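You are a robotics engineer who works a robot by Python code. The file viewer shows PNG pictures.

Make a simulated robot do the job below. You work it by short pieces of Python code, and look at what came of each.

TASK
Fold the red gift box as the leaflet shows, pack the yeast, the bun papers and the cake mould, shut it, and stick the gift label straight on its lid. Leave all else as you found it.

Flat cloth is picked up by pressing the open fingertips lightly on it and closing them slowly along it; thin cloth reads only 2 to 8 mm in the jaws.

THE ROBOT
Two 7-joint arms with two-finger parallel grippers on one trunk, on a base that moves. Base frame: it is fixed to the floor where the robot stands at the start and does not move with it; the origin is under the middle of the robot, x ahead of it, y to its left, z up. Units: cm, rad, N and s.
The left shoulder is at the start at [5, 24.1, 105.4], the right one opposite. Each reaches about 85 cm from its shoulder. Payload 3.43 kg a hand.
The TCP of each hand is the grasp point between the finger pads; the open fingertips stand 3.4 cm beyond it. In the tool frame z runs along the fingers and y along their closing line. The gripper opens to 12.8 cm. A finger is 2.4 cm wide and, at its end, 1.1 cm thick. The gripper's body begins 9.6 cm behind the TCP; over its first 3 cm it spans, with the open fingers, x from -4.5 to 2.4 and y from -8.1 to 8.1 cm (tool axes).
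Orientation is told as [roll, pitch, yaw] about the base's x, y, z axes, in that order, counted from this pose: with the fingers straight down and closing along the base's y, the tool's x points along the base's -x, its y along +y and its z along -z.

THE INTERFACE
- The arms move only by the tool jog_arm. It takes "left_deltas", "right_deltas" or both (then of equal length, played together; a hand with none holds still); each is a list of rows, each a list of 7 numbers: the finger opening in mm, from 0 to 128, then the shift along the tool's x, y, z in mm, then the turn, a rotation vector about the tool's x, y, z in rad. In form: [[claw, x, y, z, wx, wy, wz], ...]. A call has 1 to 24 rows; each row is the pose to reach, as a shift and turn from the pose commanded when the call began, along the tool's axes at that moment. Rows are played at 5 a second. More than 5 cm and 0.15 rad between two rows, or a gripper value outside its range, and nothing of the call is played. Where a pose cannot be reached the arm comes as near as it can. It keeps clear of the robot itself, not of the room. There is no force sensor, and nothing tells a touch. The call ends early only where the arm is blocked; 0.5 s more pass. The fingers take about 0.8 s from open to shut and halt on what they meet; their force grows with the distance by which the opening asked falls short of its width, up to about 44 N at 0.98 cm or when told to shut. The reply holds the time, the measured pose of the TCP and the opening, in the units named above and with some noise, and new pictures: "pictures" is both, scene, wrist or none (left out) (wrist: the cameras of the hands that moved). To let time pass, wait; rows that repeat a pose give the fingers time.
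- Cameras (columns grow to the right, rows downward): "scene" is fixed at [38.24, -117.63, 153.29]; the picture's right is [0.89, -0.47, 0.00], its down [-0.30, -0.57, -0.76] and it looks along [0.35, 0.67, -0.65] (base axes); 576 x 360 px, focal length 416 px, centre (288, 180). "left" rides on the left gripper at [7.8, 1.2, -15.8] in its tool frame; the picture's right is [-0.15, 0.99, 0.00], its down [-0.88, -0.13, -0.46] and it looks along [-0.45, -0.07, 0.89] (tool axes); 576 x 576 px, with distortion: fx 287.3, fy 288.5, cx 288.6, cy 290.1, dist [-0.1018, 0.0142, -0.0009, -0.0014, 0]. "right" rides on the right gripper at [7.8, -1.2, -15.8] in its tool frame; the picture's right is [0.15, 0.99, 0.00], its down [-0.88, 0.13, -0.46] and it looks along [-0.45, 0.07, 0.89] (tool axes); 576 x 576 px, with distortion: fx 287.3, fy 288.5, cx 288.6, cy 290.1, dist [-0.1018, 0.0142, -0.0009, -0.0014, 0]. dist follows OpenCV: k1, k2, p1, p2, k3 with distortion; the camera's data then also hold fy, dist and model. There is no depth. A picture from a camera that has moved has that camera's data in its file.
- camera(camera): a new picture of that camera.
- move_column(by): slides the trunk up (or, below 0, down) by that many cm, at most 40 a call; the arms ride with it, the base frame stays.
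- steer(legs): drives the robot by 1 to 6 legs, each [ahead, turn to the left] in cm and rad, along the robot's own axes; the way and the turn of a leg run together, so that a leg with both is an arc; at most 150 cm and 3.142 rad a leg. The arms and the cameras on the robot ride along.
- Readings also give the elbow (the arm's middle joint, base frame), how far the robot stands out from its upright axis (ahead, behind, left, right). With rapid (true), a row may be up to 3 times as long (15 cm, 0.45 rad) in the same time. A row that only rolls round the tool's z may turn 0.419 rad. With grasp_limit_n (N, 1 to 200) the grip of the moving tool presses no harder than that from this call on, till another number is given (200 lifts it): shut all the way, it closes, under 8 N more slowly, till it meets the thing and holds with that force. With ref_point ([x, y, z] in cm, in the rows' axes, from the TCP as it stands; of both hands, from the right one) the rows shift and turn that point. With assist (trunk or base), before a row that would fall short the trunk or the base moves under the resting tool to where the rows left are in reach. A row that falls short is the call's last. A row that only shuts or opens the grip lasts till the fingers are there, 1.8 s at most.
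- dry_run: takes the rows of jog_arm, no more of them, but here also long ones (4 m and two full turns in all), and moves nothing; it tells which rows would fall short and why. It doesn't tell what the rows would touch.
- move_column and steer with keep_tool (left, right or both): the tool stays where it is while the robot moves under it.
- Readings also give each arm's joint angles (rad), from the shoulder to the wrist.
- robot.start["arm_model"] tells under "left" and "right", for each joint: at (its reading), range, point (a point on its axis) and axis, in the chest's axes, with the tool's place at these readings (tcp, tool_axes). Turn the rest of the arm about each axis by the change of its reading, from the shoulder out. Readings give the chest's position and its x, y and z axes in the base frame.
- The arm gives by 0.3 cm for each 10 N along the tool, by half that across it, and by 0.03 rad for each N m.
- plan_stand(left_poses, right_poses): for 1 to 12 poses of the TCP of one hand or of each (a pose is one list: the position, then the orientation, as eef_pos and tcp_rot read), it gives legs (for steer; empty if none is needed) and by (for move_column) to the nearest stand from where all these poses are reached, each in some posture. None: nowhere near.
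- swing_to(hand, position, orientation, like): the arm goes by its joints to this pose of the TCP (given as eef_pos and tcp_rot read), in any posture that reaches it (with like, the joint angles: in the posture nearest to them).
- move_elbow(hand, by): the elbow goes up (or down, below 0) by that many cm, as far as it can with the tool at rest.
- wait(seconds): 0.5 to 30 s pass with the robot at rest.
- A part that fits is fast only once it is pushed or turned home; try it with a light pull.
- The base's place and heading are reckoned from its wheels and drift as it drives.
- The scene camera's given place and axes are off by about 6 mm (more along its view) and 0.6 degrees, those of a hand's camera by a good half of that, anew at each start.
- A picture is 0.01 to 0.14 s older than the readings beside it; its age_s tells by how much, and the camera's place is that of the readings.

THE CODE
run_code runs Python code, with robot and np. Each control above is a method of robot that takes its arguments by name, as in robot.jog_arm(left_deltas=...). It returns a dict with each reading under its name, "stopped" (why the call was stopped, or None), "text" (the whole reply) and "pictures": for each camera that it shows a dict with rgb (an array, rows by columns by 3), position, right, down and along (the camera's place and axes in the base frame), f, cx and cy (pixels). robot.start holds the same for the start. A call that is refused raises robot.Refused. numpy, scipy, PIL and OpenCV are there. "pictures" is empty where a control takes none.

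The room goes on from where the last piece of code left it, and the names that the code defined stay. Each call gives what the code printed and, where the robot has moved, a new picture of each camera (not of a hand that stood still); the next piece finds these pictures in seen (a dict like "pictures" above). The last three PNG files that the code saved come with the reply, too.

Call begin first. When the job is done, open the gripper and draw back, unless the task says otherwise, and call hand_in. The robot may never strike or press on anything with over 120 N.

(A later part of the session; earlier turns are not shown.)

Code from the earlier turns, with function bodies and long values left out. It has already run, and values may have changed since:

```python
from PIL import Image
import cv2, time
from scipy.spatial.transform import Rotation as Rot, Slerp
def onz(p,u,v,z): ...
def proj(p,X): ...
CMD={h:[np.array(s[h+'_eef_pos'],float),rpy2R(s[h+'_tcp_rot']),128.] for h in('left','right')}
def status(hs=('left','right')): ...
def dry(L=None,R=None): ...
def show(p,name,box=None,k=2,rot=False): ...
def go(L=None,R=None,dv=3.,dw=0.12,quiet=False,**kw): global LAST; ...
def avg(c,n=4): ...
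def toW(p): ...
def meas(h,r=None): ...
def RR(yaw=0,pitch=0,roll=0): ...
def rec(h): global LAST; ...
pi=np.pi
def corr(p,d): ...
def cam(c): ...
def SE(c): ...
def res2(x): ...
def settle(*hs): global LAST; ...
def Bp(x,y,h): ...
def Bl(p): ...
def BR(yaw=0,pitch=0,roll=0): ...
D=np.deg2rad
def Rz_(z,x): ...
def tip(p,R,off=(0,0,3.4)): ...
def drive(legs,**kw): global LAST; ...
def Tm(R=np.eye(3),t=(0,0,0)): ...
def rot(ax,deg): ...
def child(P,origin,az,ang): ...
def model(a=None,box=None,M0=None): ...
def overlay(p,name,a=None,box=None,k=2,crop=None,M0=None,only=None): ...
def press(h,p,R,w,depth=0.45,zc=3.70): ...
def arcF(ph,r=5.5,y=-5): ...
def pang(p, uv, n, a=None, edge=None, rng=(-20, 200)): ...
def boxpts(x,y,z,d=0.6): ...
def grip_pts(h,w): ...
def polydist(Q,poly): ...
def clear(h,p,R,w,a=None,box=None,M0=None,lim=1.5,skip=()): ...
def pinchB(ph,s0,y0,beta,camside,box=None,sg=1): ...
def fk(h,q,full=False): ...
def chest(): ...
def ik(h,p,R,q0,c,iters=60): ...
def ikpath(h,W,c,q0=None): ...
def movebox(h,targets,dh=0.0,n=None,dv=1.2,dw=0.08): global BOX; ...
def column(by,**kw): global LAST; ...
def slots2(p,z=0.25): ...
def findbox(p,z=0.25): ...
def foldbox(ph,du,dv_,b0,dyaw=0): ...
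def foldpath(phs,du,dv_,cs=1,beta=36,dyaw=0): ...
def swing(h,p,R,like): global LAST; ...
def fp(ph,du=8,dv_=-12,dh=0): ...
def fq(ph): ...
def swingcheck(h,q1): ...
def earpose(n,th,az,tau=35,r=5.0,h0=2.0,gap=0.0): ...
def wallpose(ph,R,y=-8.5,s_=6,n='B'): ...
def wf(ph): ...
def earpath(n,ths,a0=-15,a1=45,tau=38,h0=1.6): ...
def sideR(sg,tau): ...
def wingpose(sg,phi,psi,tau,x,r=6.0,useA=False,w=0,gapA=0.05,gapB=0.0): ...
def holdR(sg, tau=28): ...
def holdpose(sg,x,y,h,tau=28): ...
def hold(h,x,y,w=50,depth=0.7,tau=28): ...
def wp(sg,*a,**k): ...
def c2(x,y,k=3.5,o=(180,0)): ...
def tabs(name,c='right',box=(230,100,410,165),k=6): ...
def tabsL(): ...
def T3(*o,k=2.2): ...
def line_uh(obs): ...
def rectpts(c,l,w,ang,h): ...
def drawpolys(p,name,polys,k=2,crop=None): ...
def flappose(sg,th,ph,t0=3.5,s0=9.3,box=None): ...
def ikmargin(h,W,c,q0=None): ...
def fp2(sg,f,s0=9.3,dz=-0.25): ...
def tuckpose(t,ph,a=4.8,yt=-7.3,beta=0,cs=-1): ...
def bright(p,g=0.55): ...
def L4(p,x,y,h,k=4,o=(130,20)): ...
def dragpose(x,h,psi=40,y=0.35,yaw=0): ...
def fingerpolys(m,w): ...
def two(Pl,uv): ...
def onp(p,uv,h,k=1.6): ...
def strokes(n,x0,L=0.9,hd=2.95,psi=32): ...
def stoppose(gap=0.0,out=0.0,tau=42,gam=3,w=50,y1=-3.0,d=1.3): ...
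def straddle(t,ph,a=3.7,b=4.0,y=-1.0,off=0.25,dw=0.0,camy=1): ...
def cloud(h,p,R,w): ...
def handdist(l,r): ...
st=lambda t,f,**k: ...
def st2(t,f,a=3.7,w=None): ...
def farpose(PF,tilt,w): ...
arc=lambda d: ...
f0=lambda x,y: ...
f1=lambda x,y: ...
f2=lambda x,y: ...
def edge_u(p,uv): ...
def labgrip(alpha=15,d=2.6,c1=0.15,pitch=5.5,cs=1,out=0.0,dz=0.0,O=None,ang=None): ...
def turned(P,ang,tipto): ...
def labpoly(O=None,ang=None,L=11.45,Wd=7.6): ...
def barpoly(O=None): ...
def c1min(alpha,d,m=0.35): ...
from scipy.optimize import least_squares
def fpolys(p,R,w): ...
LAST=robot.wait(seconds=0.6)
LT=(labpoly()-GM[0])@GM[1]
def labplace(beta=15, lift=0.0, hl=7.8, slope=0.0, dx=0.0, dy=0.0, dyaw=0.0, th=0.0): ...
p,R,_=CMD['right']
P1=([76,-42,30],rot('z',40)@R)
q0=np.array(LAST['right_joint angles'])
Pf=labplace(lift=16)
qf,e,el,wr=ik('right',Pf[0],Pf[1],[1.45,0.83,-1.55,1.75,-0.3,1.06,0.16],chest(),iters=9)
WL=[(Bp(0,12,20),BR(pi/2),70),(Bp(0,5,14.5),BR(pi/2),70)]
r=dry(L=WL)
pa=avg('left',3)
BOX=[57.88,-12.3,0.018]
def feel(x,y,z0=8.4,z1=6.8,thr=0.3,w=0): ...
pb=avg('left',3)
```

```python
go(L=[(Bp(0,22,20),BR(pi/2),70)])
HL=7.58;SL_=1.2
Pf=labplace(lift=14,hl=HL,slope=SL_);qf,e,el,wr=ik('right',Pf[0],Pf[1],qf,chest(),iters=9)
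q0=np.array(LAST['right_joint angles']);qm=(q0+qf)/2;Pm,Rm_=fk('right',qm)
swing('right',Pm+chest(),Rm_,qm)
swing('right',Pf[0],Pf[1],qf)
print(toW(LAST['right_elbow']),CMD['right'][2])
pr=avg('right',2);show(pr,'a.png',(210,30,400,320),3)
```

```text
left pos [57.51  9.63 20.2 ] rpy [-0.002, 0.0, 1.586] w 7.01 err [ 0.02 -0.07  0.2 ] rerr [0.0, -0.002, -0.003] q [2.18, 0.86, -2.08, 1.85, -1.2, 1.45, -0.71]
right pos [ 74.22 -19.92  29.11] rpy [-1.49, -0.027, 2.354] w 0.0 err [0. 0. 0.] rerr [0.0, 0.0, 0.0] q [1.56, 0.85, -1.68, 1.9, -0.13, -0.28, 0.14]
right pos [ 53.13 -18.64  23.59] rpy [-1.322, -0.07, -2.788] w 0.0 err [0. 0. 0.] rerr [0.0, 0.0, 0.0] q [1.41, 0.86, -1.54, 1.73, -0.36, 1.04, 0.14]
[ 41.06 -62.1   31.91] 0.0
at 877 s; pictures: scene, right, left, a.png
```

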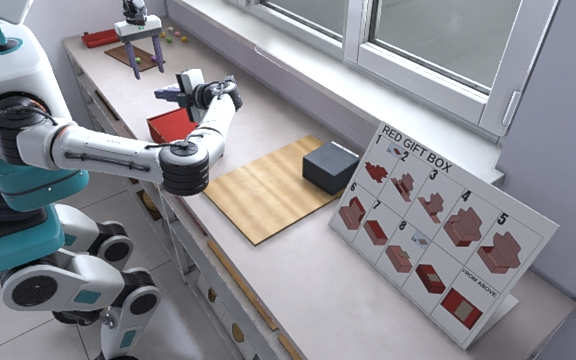

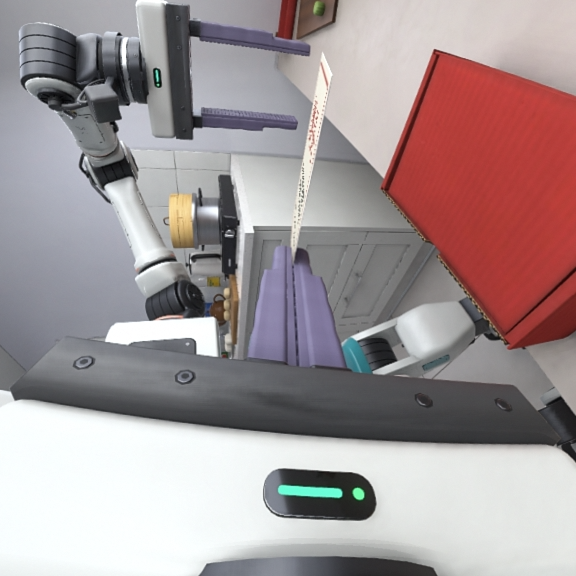

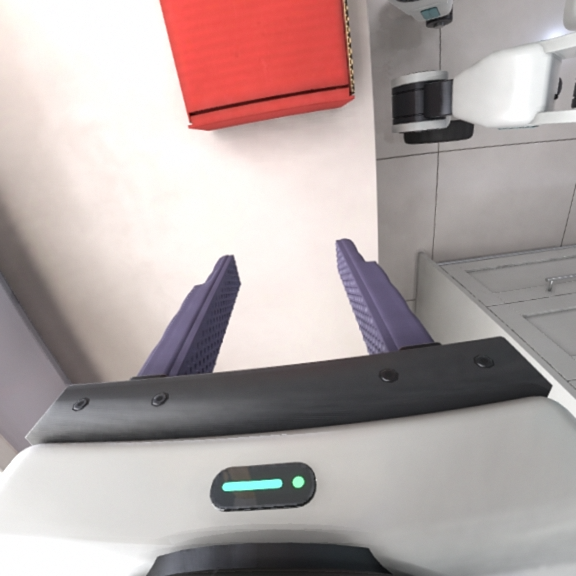

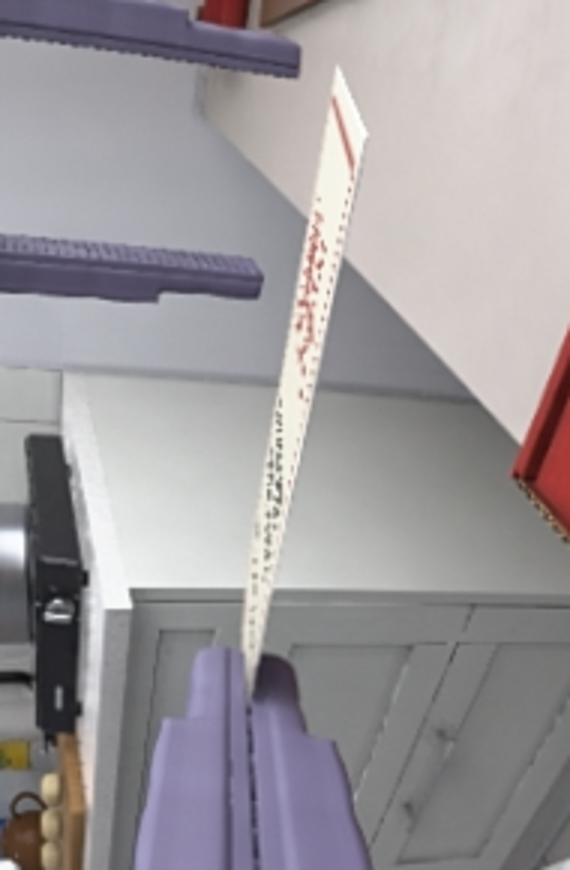

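```python
PK=dict(hl=HL,slope=SL_)
P2=labplace(lift=2.0,**PK)
WL=[(Bp(0,9,18),BR(pi/2),70),(Bp(0,6,15.5),BR(pi/2),70)]
print([handdist(x,P2+(0,)) for x in WL],handdist((Bp(0,2.6,11),BR(pi/2),70),labplace(**PK)+(0,)))
r=dry(R=[P2,labplace(**PK)]);assert 'every row' in r['text']
go(R=[P2],dv=1.8);settle('right');print(toW(LAST['right_elbow']))
go(L=WL);settle('left','right')
pl=avg('left',4);pr=avg('right',4)
def labW(): m=meas('right');return m[0]+LT@m[1].T
tgt=np.array([Bp(-0.1+sx*5.72,-1.94+sy*3.8,HL+0.021*sx*5.7) for sx,sy in((-1,-1),(-1,1),(1,1),(1,-1))])
lidp=np.array([Bp(x,y,HL+0.021*x) for x,y in((7.3,10.25),(7.3,-10.25),(-6.95,-10.25),(-6.95,10.25))])
drawpolys(pl,'a.png',[labW(),lidp],k=3.2,crop=(110,0,440,330))
drawpolys(pr,'b.png',[labW(),lidp],k=3.2,crop=(220,0,480,330))
```

```text
[10.5, 7.2] 3.8
every row is in reach
right pos [ 53.03 -18.49  11.82] rpy [-1.316, -0.063, -2.786] w 0.0 err [-0.06  0.02  0.2 ] rerr [0.001, -0.005, 0.003] q [1.18, 0.78, -1.57, 1.59, -0.43, 1.04, -0.1]
[ 41.03 -60.5   26.4 ]
left pos [57.99 -6.35 15.51] rpy [-0.0, -0.001, 1.588] w 7.01 err [ 0.22 -0.05  0.01] rerr [0.001, 0.0, -0.001] q [2.04, 0.42, -2.02, 1.75, -1.18, 1.27, -0.4]
at 881 s; pictures: scene, right, left, a.png, b.png
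```

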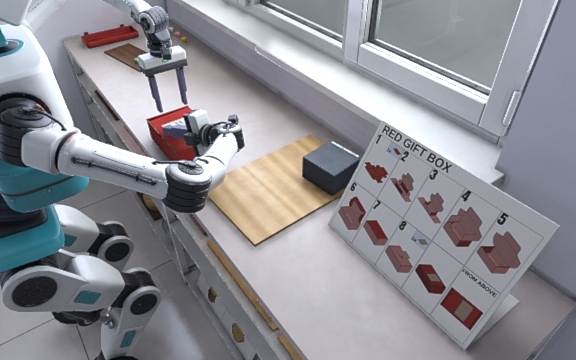

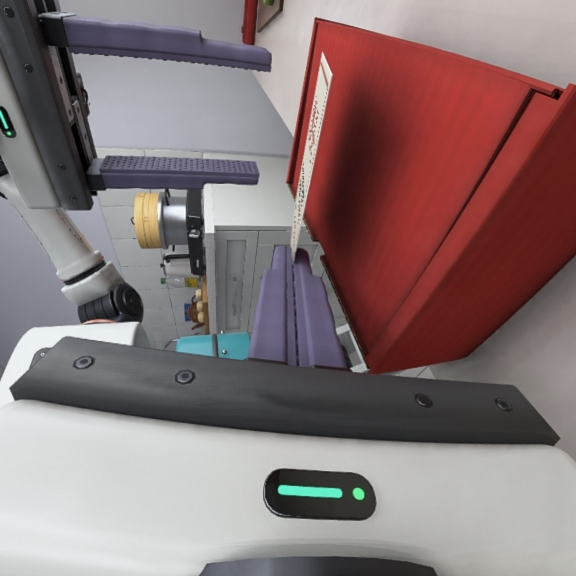

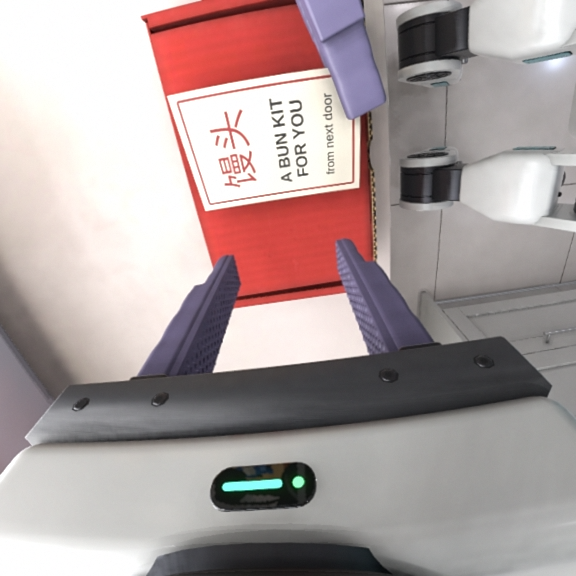

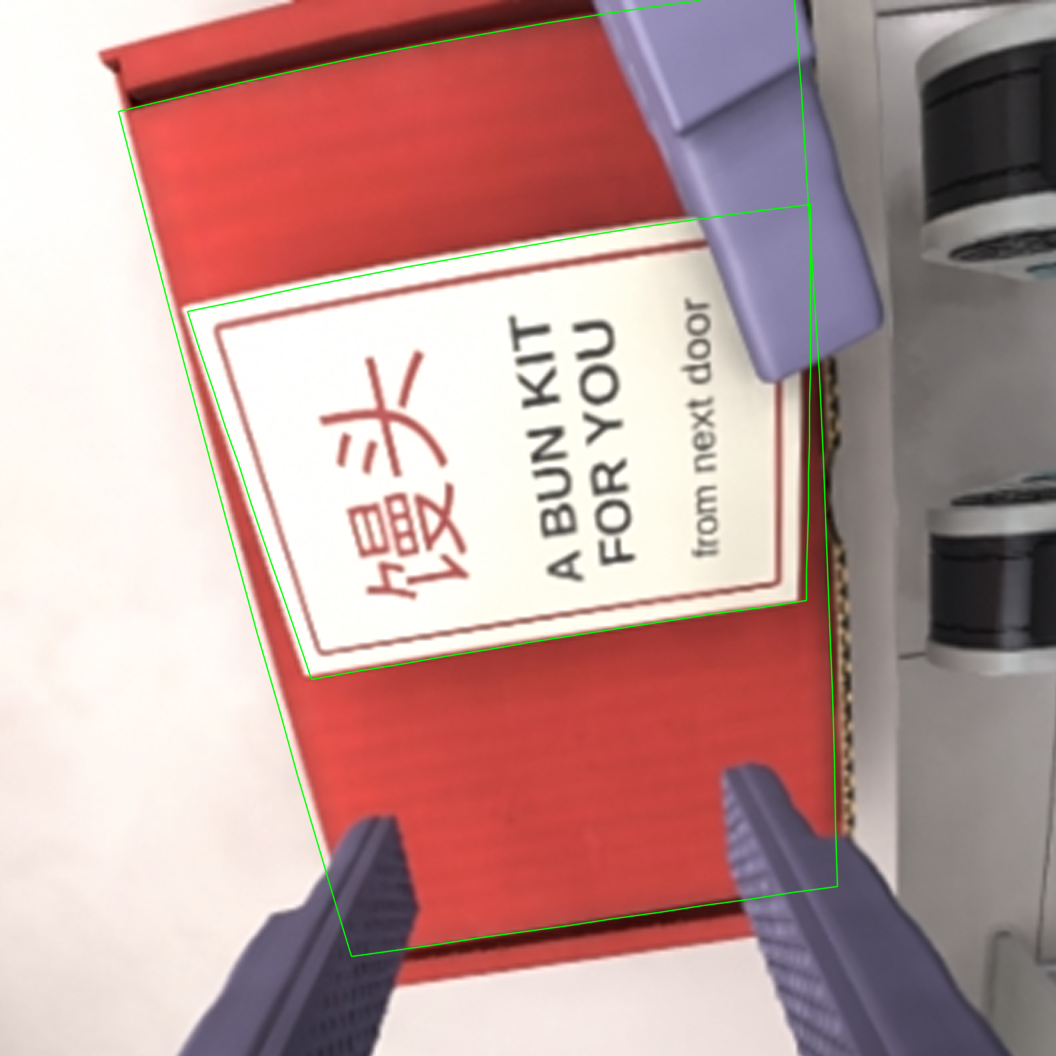

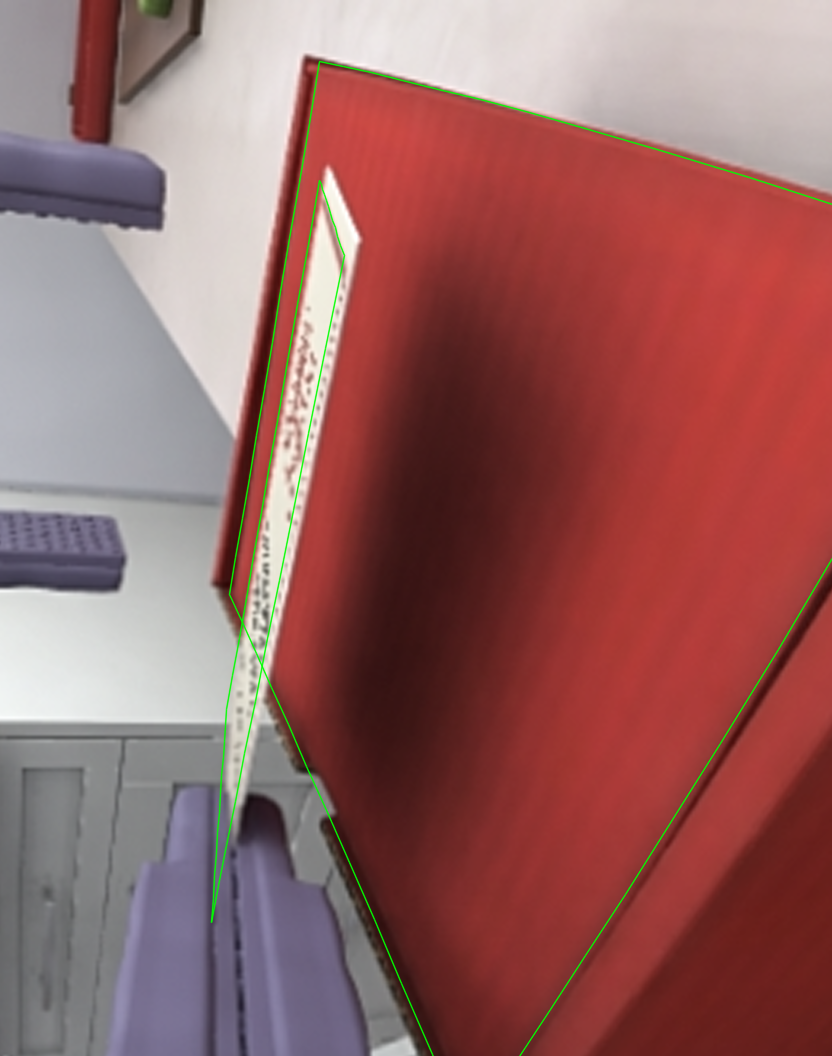

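```python
fl=lambda x,y:np.array([(x+.5)/3.2-.5+110,(y+.5)/3.2-.5]);fr=lambda x,y:np.array([(x+.5)/3.2-.5+220,(y+.5)/3.2-.5])
m=meas('right');cen=LT.mean(0)
def LTx(x): return (LT-cen)@Rot.from_rotvec(x[3:6]).as_matrix().T+cen+x[:3]
def resid(x):
    X=m[0]+LTx(x)@m[1].T
    return np.r_[(proj(pl,X[[3,2,1]])-[fl(182,307),fl(306,677),fl(799,600)]).ravel(),(proj(pr,X[[2,3]])-[fr(329,165),fr(361,239)]).ravel(),LTx(x)[0,1]*10,x[:3]*1.0,x[3:]*10]
res=least_squares(resid,np.zeros(6));print(res.x.round(3),res.fun.round(1))
LTn=LTx(res.x);print(LTn.round(2));print([Bl(m[0]+m[1]@x).round(2) for x in LTn])
# box edges in the same left picture
hx=[Bl(onz(pl,*fl(*q),7.72)).round(2) for q in((130,115),(178,300),(225,470),(285,690),(322,830))];print('hinge',hx)
fx=[Bl(onz(pl,*fl(*q),7.7)).round(2) for q in((830,380),(834,440),(840,560),(845,700),(848,820))];print('front wall',fx)
print('right end',[Bl(onz(pl,*fl(*q),8.0)).round(2) for q in((100,52),(200,25),(300,1))],'left end',[Bl(onz(pl,*fl(*q),8.0)).round(2) for q in((402,988),(560,964),(750,935))])
```

```text
[ 0.17  0.06 -0.1   0.01  0.    0.01] [-1.   0.8 -0.9 -0.3 -0.4  0.3 -0.2  1.1  0.1  0.5  0.   0.2  0.1 -0.1  0.1  0.   0.1]
[[-0.53  0.    0.87]
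 [ 2.07 -0.04  7.99]
 [12.83  0.12  4.09]
 [10.23  0.17 -3.03]]
[array([-5.74, -5.49, 11.62]), array([-5.67,  1.84,  9.7 ]), array([5.77, 1.79, 9.84]), array([ 5.71, -5.54, 11.76])]
hinge [array([  7.08, -10.13,   7.72]), array([ 7.06, -6.5 ,  7.72]), array([ 7.  , -2.87,  7.72]), array([7.  , 2.42, 7.72]), array([7.07, 6.29, 7.72])]
front wall [array([-7.14, -2.64,  7.7 ]), array([-7.17, -1.36,  7.7 ]), array([-7.2 ,  1.35,  7.7 ]), array([-7.22,  4.83,  7.7 ]), array([-7.24,  8.17,  7.7 ])]
right end [array([  7.27, -11.25,   8.  ]), array([  5.1 , -11.28,   8.  ]), array([  2.99, -11.28,   8.  ])] left end [array([ 5.98, 11.37,  8.  ]), array([ 1.24, 11.27,  8.  ]), array([-4.29, 11.15,  8.  ])]
at 881 s; pictures: none, as the robot has not moved
```

```python
LT=LTn;PK.update(dyaw=0.45,dx=-0.03)
go(R=[labplace(lift=0.7,**PK)],dv=0.4,quiet=True);settle('right')
go(R=[labplace(lift=0.35,**PK)],dv=0.2)
print([Bl(x).round(2) for x in labW()])
pl=avg('left',4);pr=avg('right',4)
drawpolys(pl,'a.png',[tgt],k=3.2,crop=(110,0,440,330))
show(pr,'b.png',(250,30,400,300),4.5)
```

```text
right pos [ 52.86 -18.42   9.93] rpy [-1.308, -0.059, -2.78] w 0.0 err [-0.08  0.08 -0.04] rerr [0.001, 0.002, -0.004] q [1.16, 0.77, -1.58, 1.57, -0.44, 1.04, -0.13]
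[array([-5.92, -5.42,  9.73]), array([-5.9 ,  1.9 ,  7.77]), array([5.54, 1.95, 7.99]), array([ 5.52, -5.37,  9.95])]
at 884 s; pictures: scene, right, a.png, b.png
```

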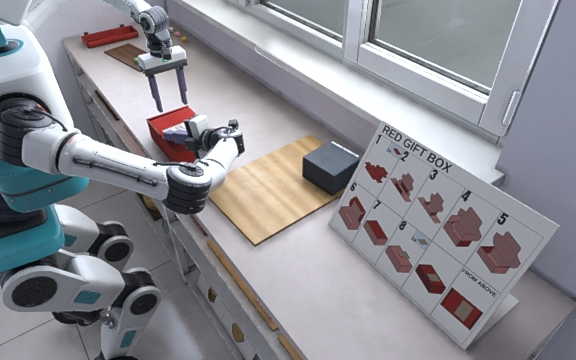

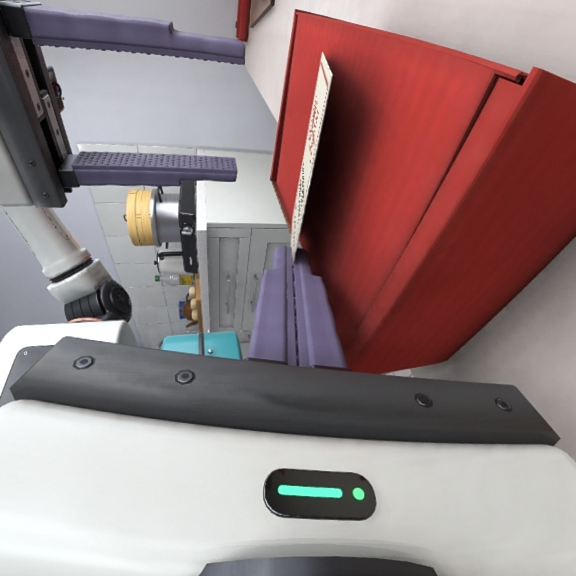

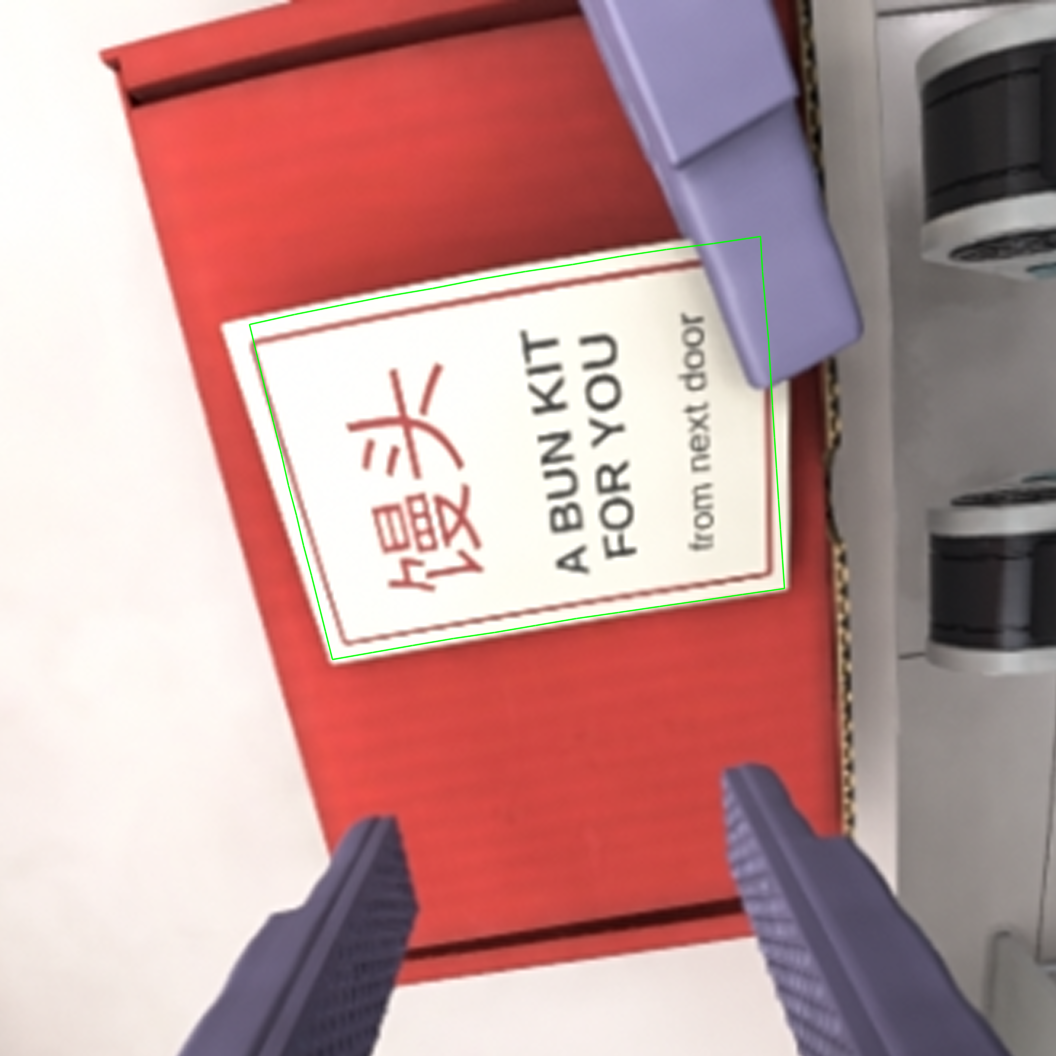

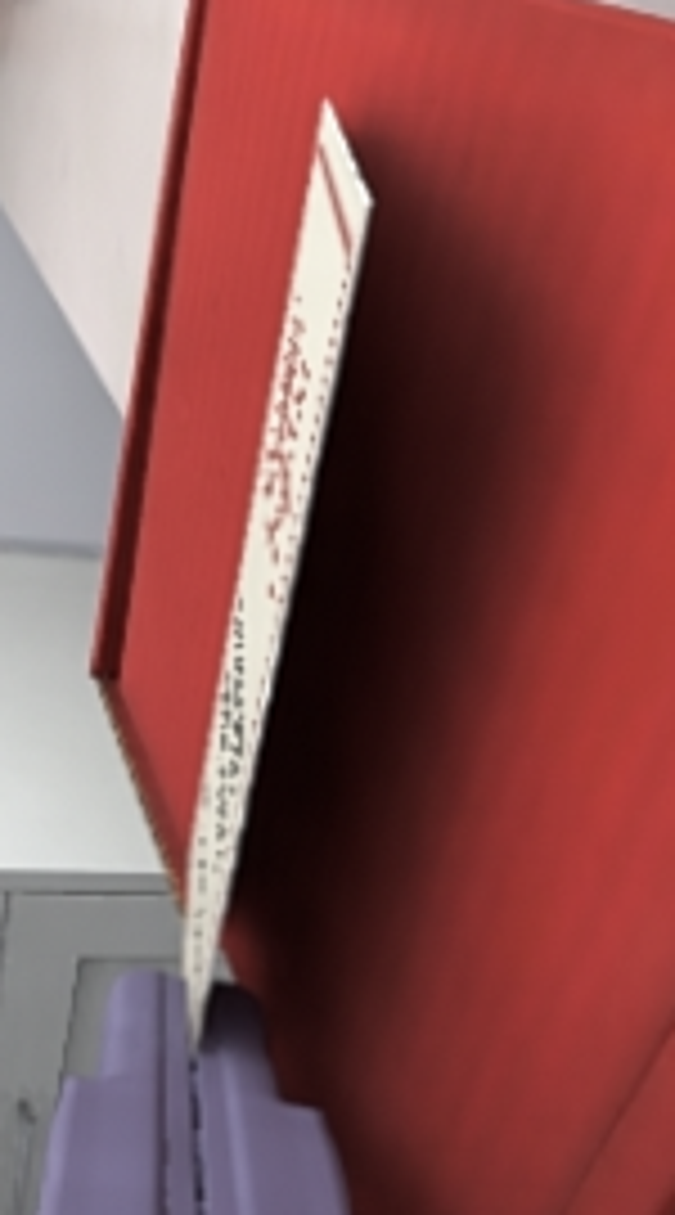

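```python
go(R=[labplace(lift=0.12,**PK)],dv=0.2);print([Bl(x).round(2) for x in labW()])
RLp=rot('z',np.rad2deg(BOX[2]))@rot('y',-SL_)@RR(pi/2)
def lp(x,y,h,w=70): return tip(Bp(x,y,h+0.021*x),RLp),RLp,w
go(L=[lp(-0.1,2.5,9.6)],dv=1.2,quiet=True);settle('left')
go(L=[lp(-0.1,2.5,8.4)],dv=0.5,quiet=True);settle('left')
for hh in(8.1,7.9,7.7,7.5,7.35):
    x=lp(-0.1,2.5,hh);go(L=[x],quiet=True);e=meas('left')[0]-x[0];print(hh,e.round(2))
    if e[2]>0.28: break
status(['right'])
pl=avg('left',4);pr=avg('right',4)
drawpolys(pl,'a.png',[tgt],k=3.2,crop=(110,30,440,330))
show(pr,'b.png',(230,30,400,300),4.2)
```

```text
right pos [ 52.94 -18.58   9.62] rpy [-1.31, -0.059, -2.778] w 0.0 err [ 0.   -0.08 -0.12] rerr [0.002, 0.002, -0.002] q [1.15, 0.77, -1.58, 1.56, -0.44, 1.05, -0.14]
[array([-5.85, -5.59,  9.42]), array([-5.84,  1.74,  7.48]), array([5.6 , 1.81, 7.69]), array([ 5.6 , -5.52,  9.64])]
8.1 [-0.05  0.08 -0.03]
7.9 [-0.07  0.01 -0.07]
7.7 [-0.1   0.03  0.1 ]
7.5 [-0.14  0.01  0.28]
right pos [ 52.96 -18.57   9.67] rpy [-1.304, -0.061, -2.774] w 0.0 err [ 0.02 -0.06 -0.07] rerr [-0.004, 0.002, 0.003] q [1.15, 0.76, -1.58, 1.56, -0.45, 1.05, -0.13]
at 890 s; pictures: scene, left, a.png, b.png
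```

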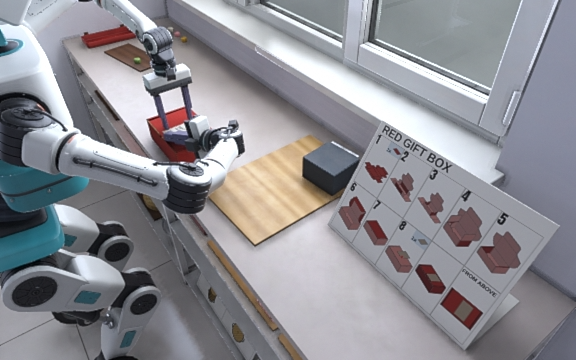

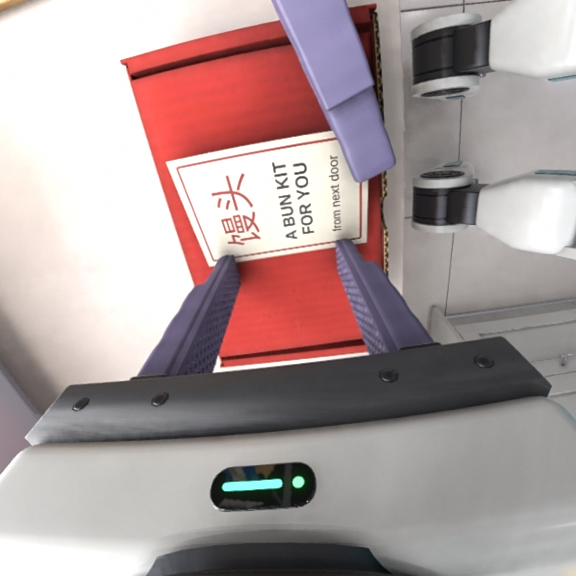

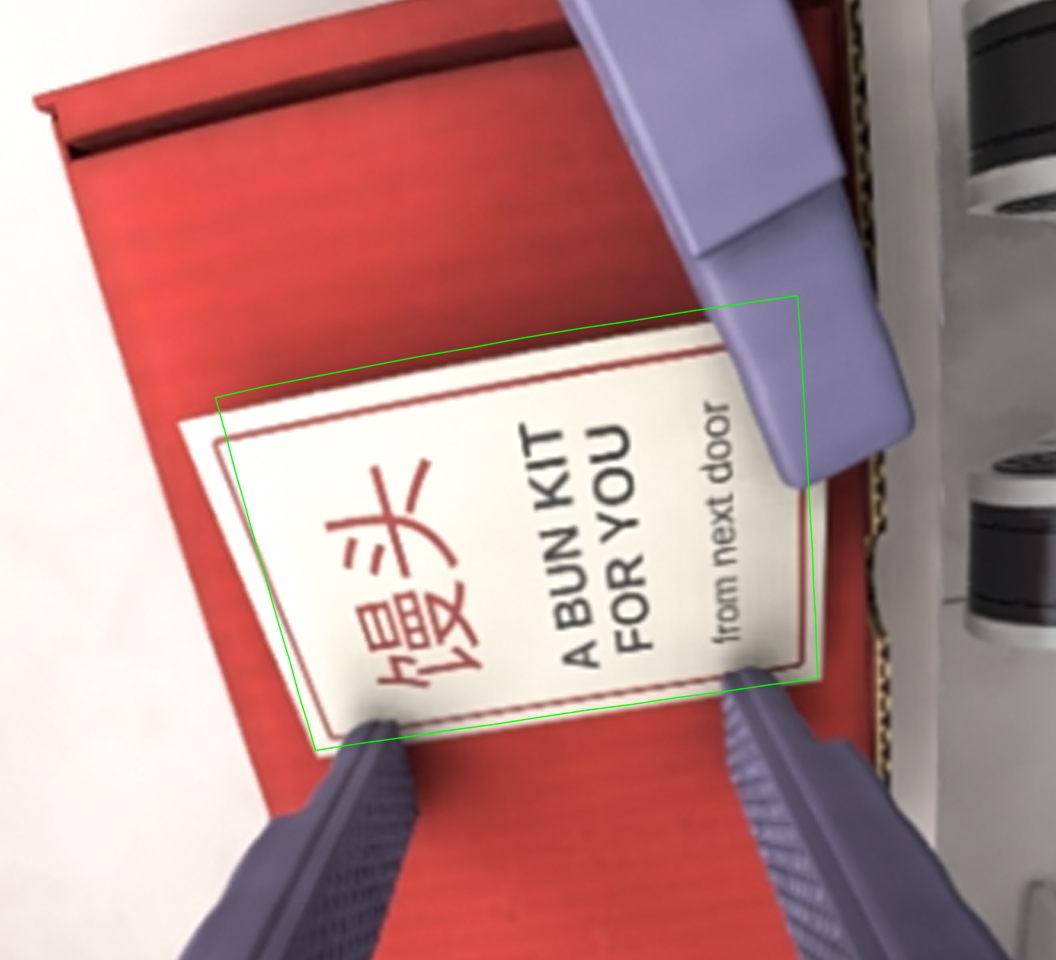

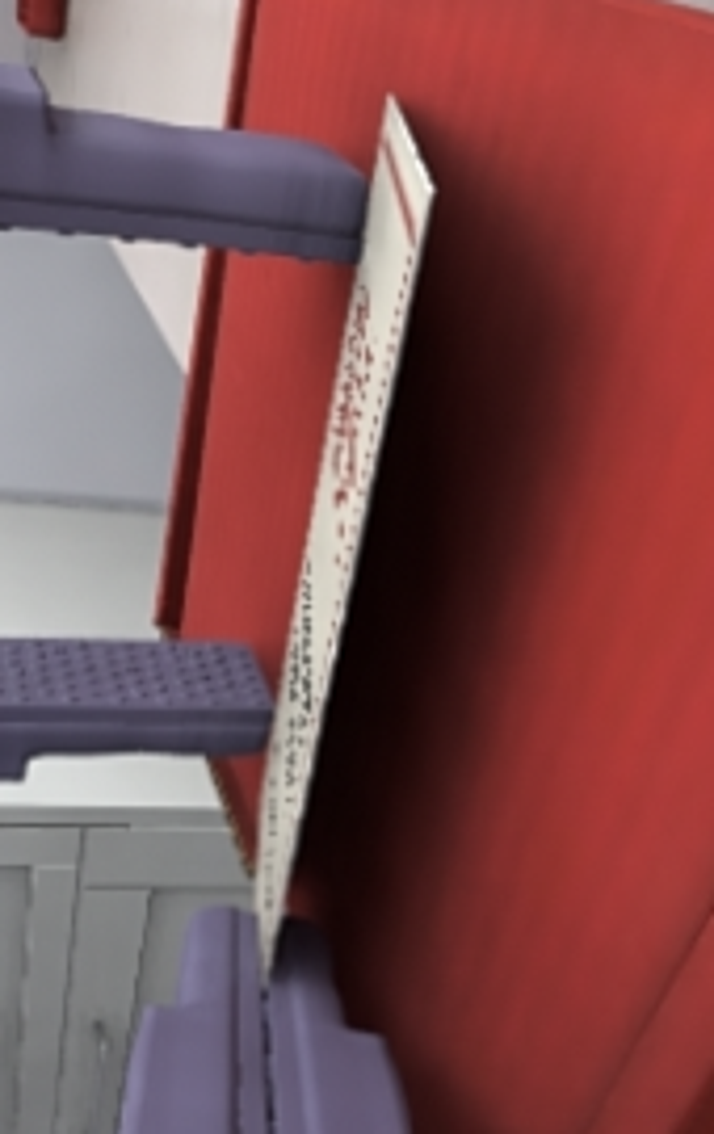

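```python
p,R,_=CMD['right'];upv=R[:,1]*np.sign(R[2,1])
go(R=[(p+0.2*upv,R,5.5)],quiet=True);LAST=robot.wait(seconds=0.8);status()
pl=avg('left',2);drawpolys(pl,'a.png',[tgt],k=2.6,crop=(110,30,440,330))
ex=Bp(1,0,0)-Bp(0,0,0);ey=Bp(0,1,0)-Bp(0,0,0)
dirv=-0.6*ex-0.8*ey;dirv=dirv-upv*(dirv@upv);dirv/=np.linalg.norm(dirv);print(dirv)
p1_=p+0.2*upv
go(R=[(p1_+dirv*3.6,)],dv=0.3)
LAST=robot.wait(seconds=0.5);status()
pl=avg('left',3);drawpolys(pl,'b.png',[tgt],k=3.2,crop=(110,30,440,330))
pr=avg('right',3);show(pr,'c.png',(230,20,420,300),3.6)
```

```text
left pos [57.54 -9.78 11.16] rpy [-0.032, 0.01, 1.58] w 7.01 err [-0.12  0.02  0.26] rerr [-0.01, -0.011, -0.009] q [1.97, 0.31, -2.06, 1.75, -1.26, 1.16, -0.3]
right pos [ 52.84 -18.48   9.87] rpy [-1.306, -0.061, -2.774] w 0.59 err [-0.09 -0.03 -0.06] rerr [-0.002, 0.003, 0.003] q [1.15, 0.77, -1.58, 1.56, -0.45, 1.05, -0.13]
[-0.6  -0.77  0.19]
right pos [ 51.05 -21.24  10.43] rpy [-1.304, -0.059, -2.777] w 0.6 err [ 0.3   0.   -0.17] rerr [-0.003, 0.0, -0.0] q [1.14, 0.87, -1.57, 1.66, -0.45, 1.06, -0.13]
left pos [57.56 -9.65 10.95] rpy [-0.031, 0.004, 1.582] w 7.02 err [-0.11  0.15  0.05] rerr [-0.004, -0.01, -0.007] q [1.97, 0.31, -2.06, 1.75, -1.26, 1.16, -0.29]
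right pos [ 50.88 -21.27  10.41] rpy [-1.304, -0.059, -2.775] w 0.6 err [ 0.12 -0.03 -0.19] rerr [-0.003, 0.0, 0.002] q [1.15, 0.87, -1.57, 1.66, -0.45, 1.06, -0.13]
at 894 s; pictures: scene, right, a.png, b.png, c.png
```

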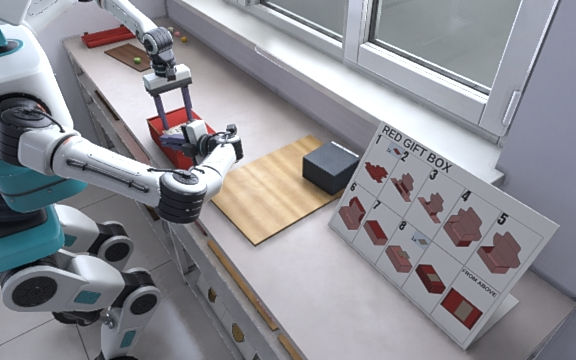

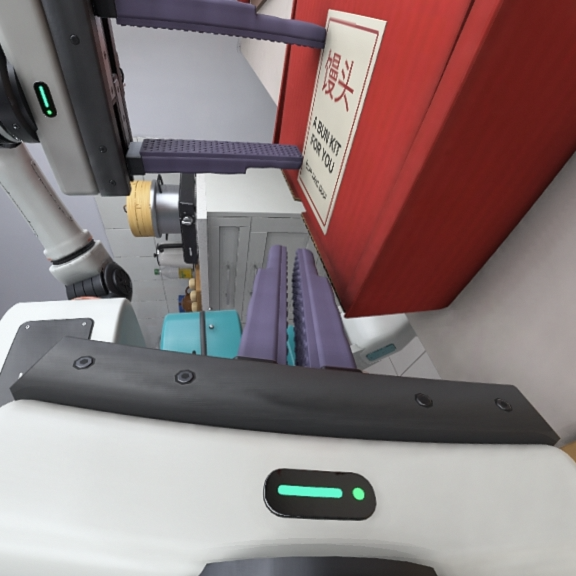

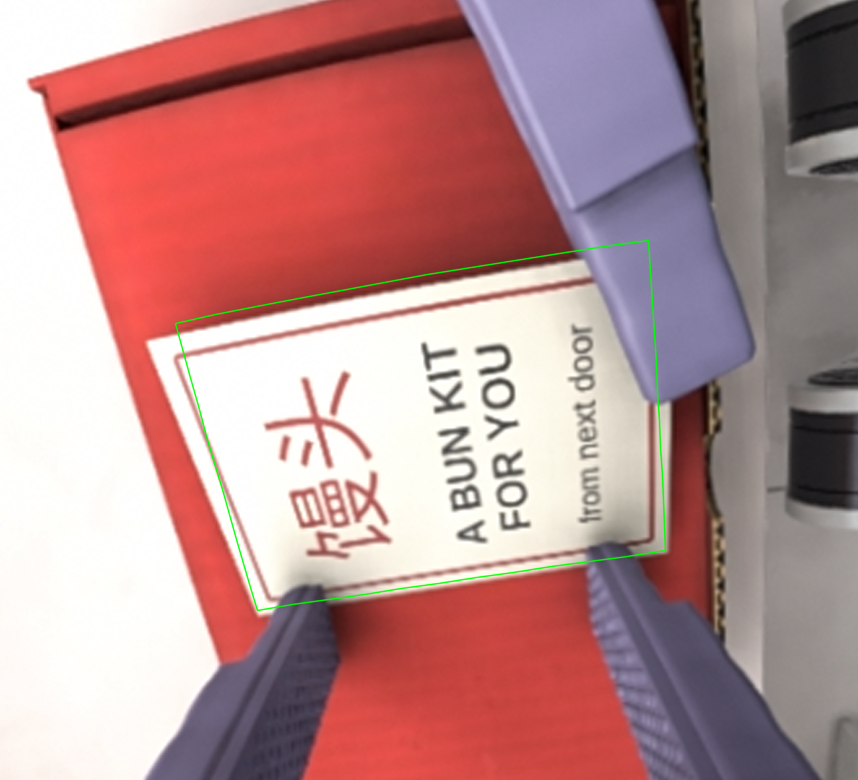

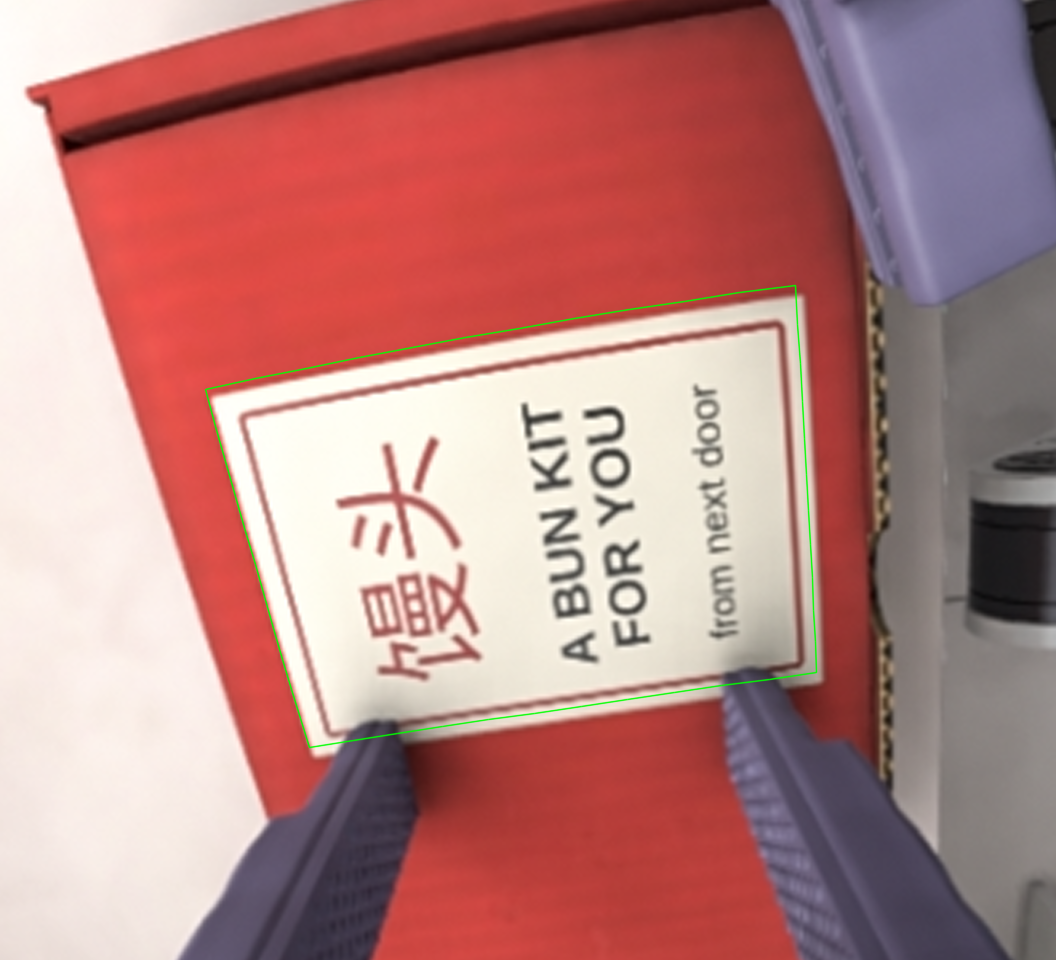

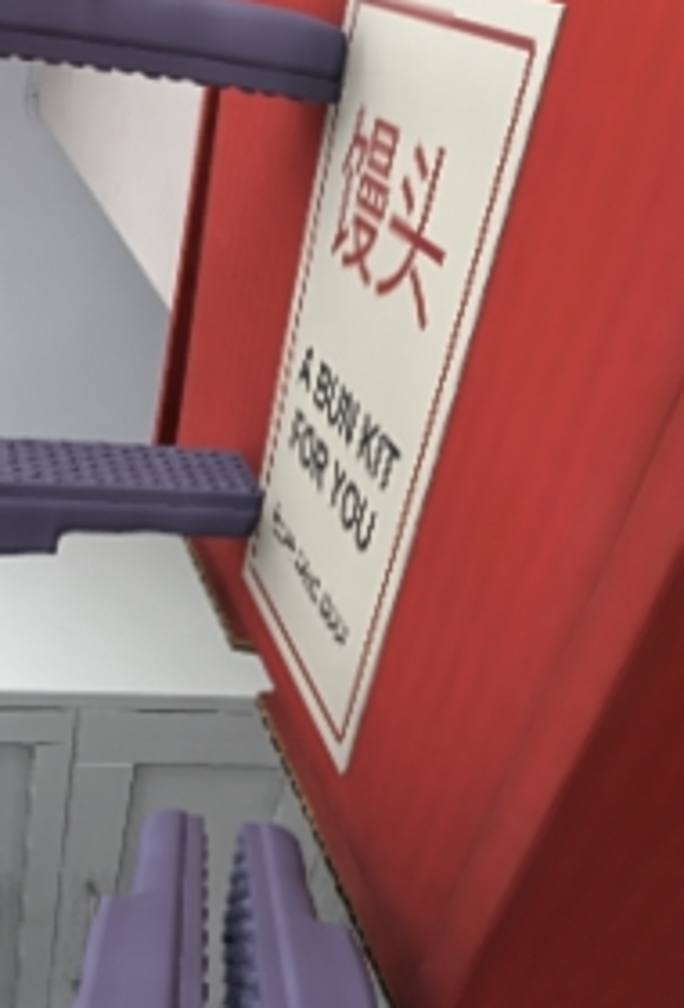

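```python
p,R,_=CMD['right']
WR=[(p-R[:,2]*5+[0,0,1],R),(p-R[:,2]*10+[-2,-4,6],R,60)]
r=dry(R=WR);assert 'every row' in r['text']
go(R=WR,dv=1.5)
print(handdist(lp(-0.1,-4.5,7.2,84),CMD['right']))
def dab(y,w,depth=0.5,hold=0.8):
    go(L=[(CMD['left'][0]*[1,1,0]+[0,0,HL+3.4+1.0],)],dv=0.6,quiet=True)
    go(L=[lp(-0.15,y,HL+1.0,w)],dv=1.2,quiet=True);LAST_=robot.wait(seconds=0.6);settle('left')
    x=lp(-0.15,y,HL+0.05-depth,w);go(L=[lp(-0.15,y,HL+0.3,w),x],dv=0.35,quiet=True)
    r=robot.wait(seconds=hold);print(y,w,(meas('left',r)[0]-x[0]).round(2))
for y,w in((-1.8,0),(-1.8,44),(-1.8,86),(0.5,86),(-4.2,86),(-4.2,44),(-4.2,0),(0.5,0),(0.5,44)):
    dab(y,w)
go(L=[(CMD['left'][0]+[0,0,2],)],dv=0.6,quiet=True)
go(L=[(Bp(0,6.5,16),BR(pi/2),100)]);settle('left')
pl=avg('left',4);drawpolys(pl,'a.png',[tgt],k=3.2,crop=(110,0,440,330))
```

```text
every row is in reach
right pos [ 52.3  -34.2   19.19] rpy [-1.301, -0.06, -2.778] w 6.02 err [-0.03  0.01 -0.02] rerr [-0.006, 0.0, -0.001] q [1.3, 1.15, -1.51, 1.61, -0.37, 1.42, -0.08]
4.6
-1.8 0 [0.13 0.07 0.57]
-1.8 44 [ 0.07 -0.09  0.53]
-1.8 86 [-0.07  0.1   0.5 ]
0.5 86 [0.04 0.16 0.43]
-4.2 86 [ 0.1  -0.1   0.53]
-4.2 44 [ 0.01 -0.3   0.64]
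-4.2 0 [-0.1   0.19  0.5 ]
0.5 0 [-0.05  0.    0.5 ]
0.5 44 [-0.03 -0.21  0.6 ]
left pos [57.45 -6.03 16.29] rpy [-0.003, -0.003, 1.594] w 10.0 err [-0.32 -0.23  0.29] rerr [0.003, -0.003, 0.005] q [2.05, 0.43, -2.01, 1.76, -1.18, 1.29, -0.38]
at 950 s; pictures: scene, right, left, a.png
```

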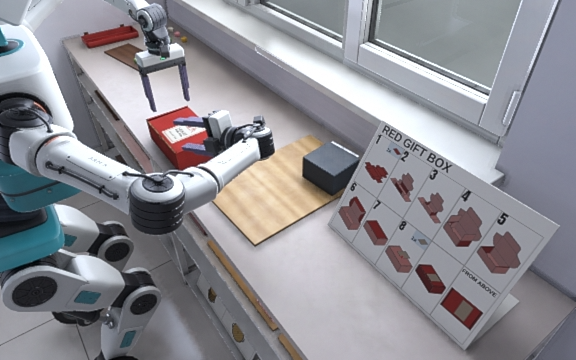

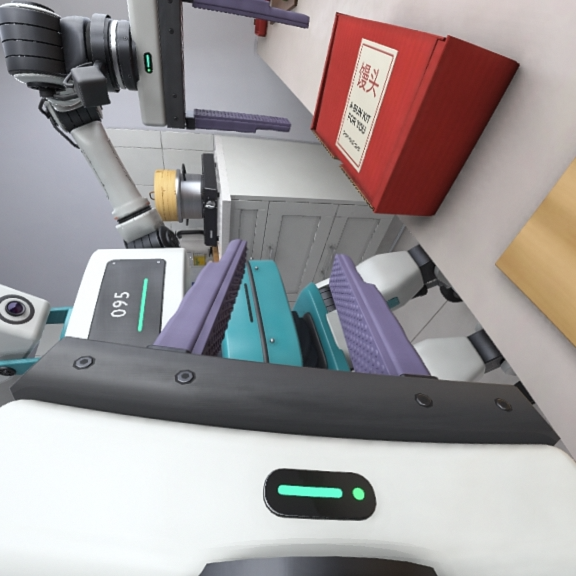

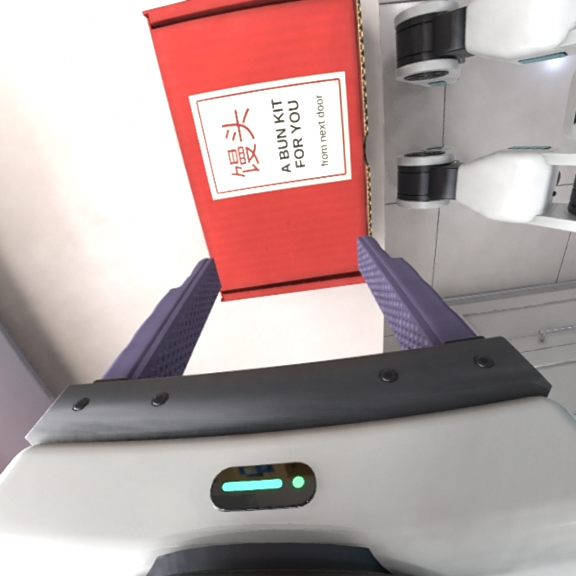

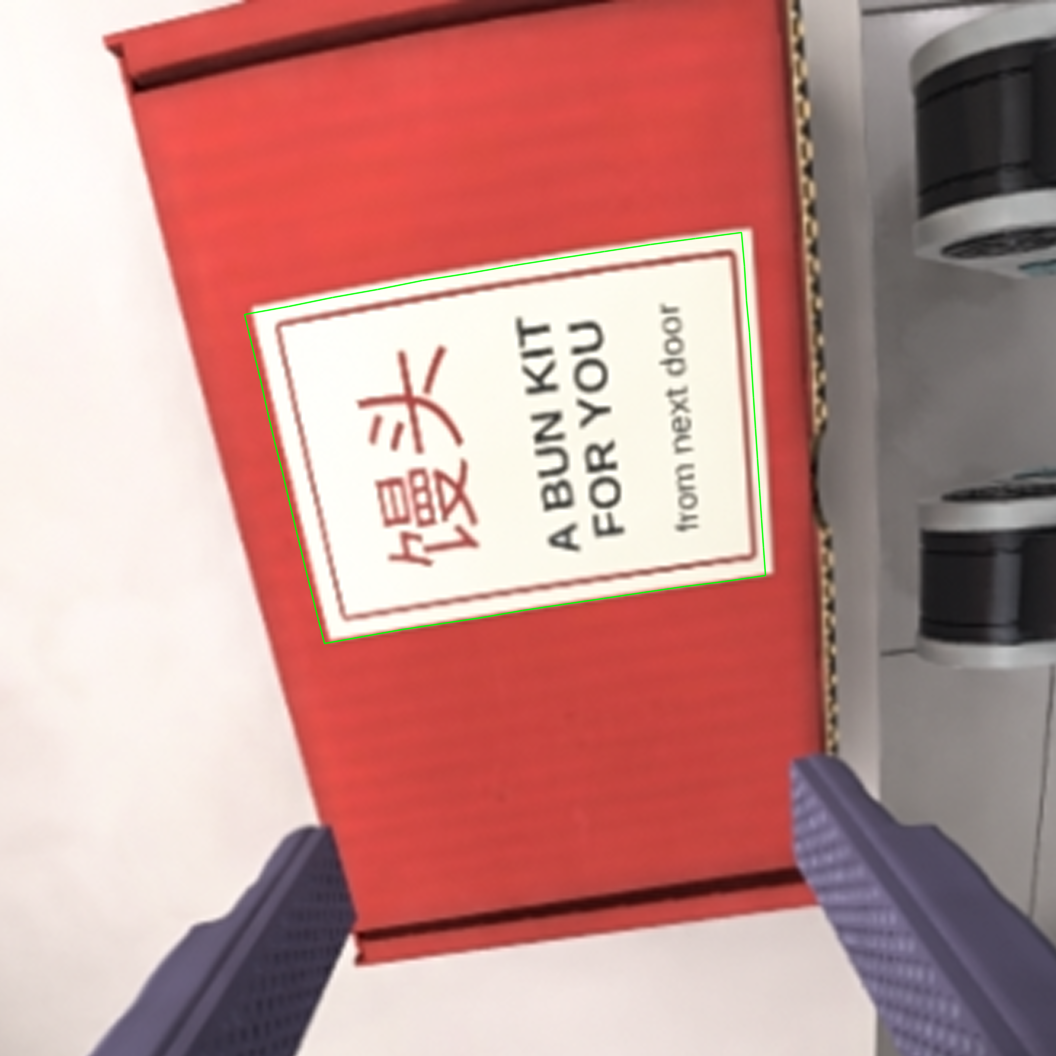

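```python
def orthoL(p,h=7.65,k=36):
    xs=np.arange(9.5,-9.5,-1/k);ys=np.arange(13,-13,-1/k)
    X,Y=np.meshgrid(xs,ys,indexing='ij');c,s=np.cos(BOX[2]),np.sin(BOX[2])
    P=np.stack([BOX[0]+c*X-s*Y,BOX[1]+s*X+c*Y,h+0.021*X],-1).reshape(-1,3)
    uv=proj(p,P).astype(np.float32).reshape(len(xs),len(ys),2)
    return cv2.remap(p['rgb'],uv[...,0],uv[...,1],cv2.INTER_CUBIC)
def labmeas(im,k=36):
    f=im.astype(float);red=(f[...,0]-f[...,1]>70)
    wh=(f[...,1]>170)&(f[...,2]>150);wh[:int(2.9*k)]=0;wh[int(16.1*k):]=0;wh[:,:int(9*k)]=0;wh[:,int(21*k):]=0
    cnt=max(cv2.findContours(wh.astype(np.uint8),cv2.RETR_EXTERNAL,cv2.CHAIN_APPROX_NONE)[0],key=cv2.contourArea)
    (cx,cy),(a,b),ang=cv2.minAreaRect(cnt);ang=(ang+45)%90-45
    cols=np.arange(int(7*k),int(22*k));top=np.array([np.argmax(red[:,c]) for c in cols]);fit=np.polyfit(cols,top,1)
    rows=np.arange(int(4*k),int(9*k));lf=np.mean([np.argmax(red[r]) for r in rows])
    return dict(cx=round(9.5-cy/k,2),cy=round(13-cx/k,2),size=(round(a/k,2),round(b/k,2)),ang=round(ang,2),hinge=round(9.5-np.polyval(fit,cx)/k,2),hang=round(np.rad2deg(fit[0]),2),left=round(13-lf/k,2))
im0=orthoL(pl);print(labmeas(im0));Image.fromarray(im0).save('a.png')
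VIEW=CMD['left'][:]
def padpose(x,h,y=-1.8,tilt=14,w=100):
    ex=Bp(1,0,0)-Bp(0,0,0);ey=Bp(0,1,0)-Bp(0,0,0);t=D(tilt)
    z=np.sin(t)*ex-np.cos(t)*np.array([0,0,1.]);c=np.cos(t)*ex+np.sin(t)*np.array([0,0,1.])
    return Bp(x,y,h)-3.4*z-c*w/20,Rz_(z,-ey),w
x0=padpose(-0.5,7.4);print(clear('left',*x0,lim=2.5),clear('left',*padpose(0.3,7.4),lim=2.5),handdist(x0,CMD['right']))
r=dry(L=[padpose(-0.5,12),x0]);assert 'every row' in r['text']
go(L=[padpose(-0.5,12.5),padpose(-0.5,8.6)],dv=1.5,quiet=True);settle('left')
go(L=[padpose(-0.5,8.1)],quiet=True);settle('left')
for hh in(7.7,7.5,7.35,7.2):
    x=padpose(-0.5,hh);go(L=[x],quiet=True);e=meas('left')[0]-x[0];print(hh,e.round(2))
    if e[2]>0.22: break
go(L=[padpose(0.2,hh)],dv=0.15)
go(L=[padpose(0.2,8.5),padpose(0,13)],dv=0.8,quiet=True)
go(L=[tuple(VIEW)],quiet=True);settle('left')
pl=avg('left',4);im1=orthoL(pl);print(labmeas(im1));Image.fromarray(im1).save('b.png')
```

```text
{'cx': -0.28, 'cy': -2.01, 'size': (11.44, 7.64), 'ang': 0.0, 'hinge': np.float64(7.0), 'hang': np.float64(-0.25), 'left': np.float64(11.29)}
{'f-:lid': 0.0} {'f+:F': 2.0, 'f+:tuck': 2.4, 'f-:lid': 0.0} 6.1
every row is in reach
7.7 [-0.12  0.12  0.06]
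7.5 [-0.07  0.15  0.22]
left pos [ 52.38 -14.26   9.73] rpy [-0.246, 0.001, 1.593] w 9.99 err [-0.06 -0.06  0.14] rerr [-0.001, -0.002, 0.004] q [2.07, 0.14, -2.11, 2.02, -1.54, 1.02, 0.24]
{'cx': -0.29, 'cy': -1.92, 'size': (7.67, 11.47), 'ang': 0.0, 'hinge': np.float64(7.02), 'hang': np.float64(-0.34), 'left': np.float64(11.45)}
at 961 s; pictures: scene, a.png, b.png
```

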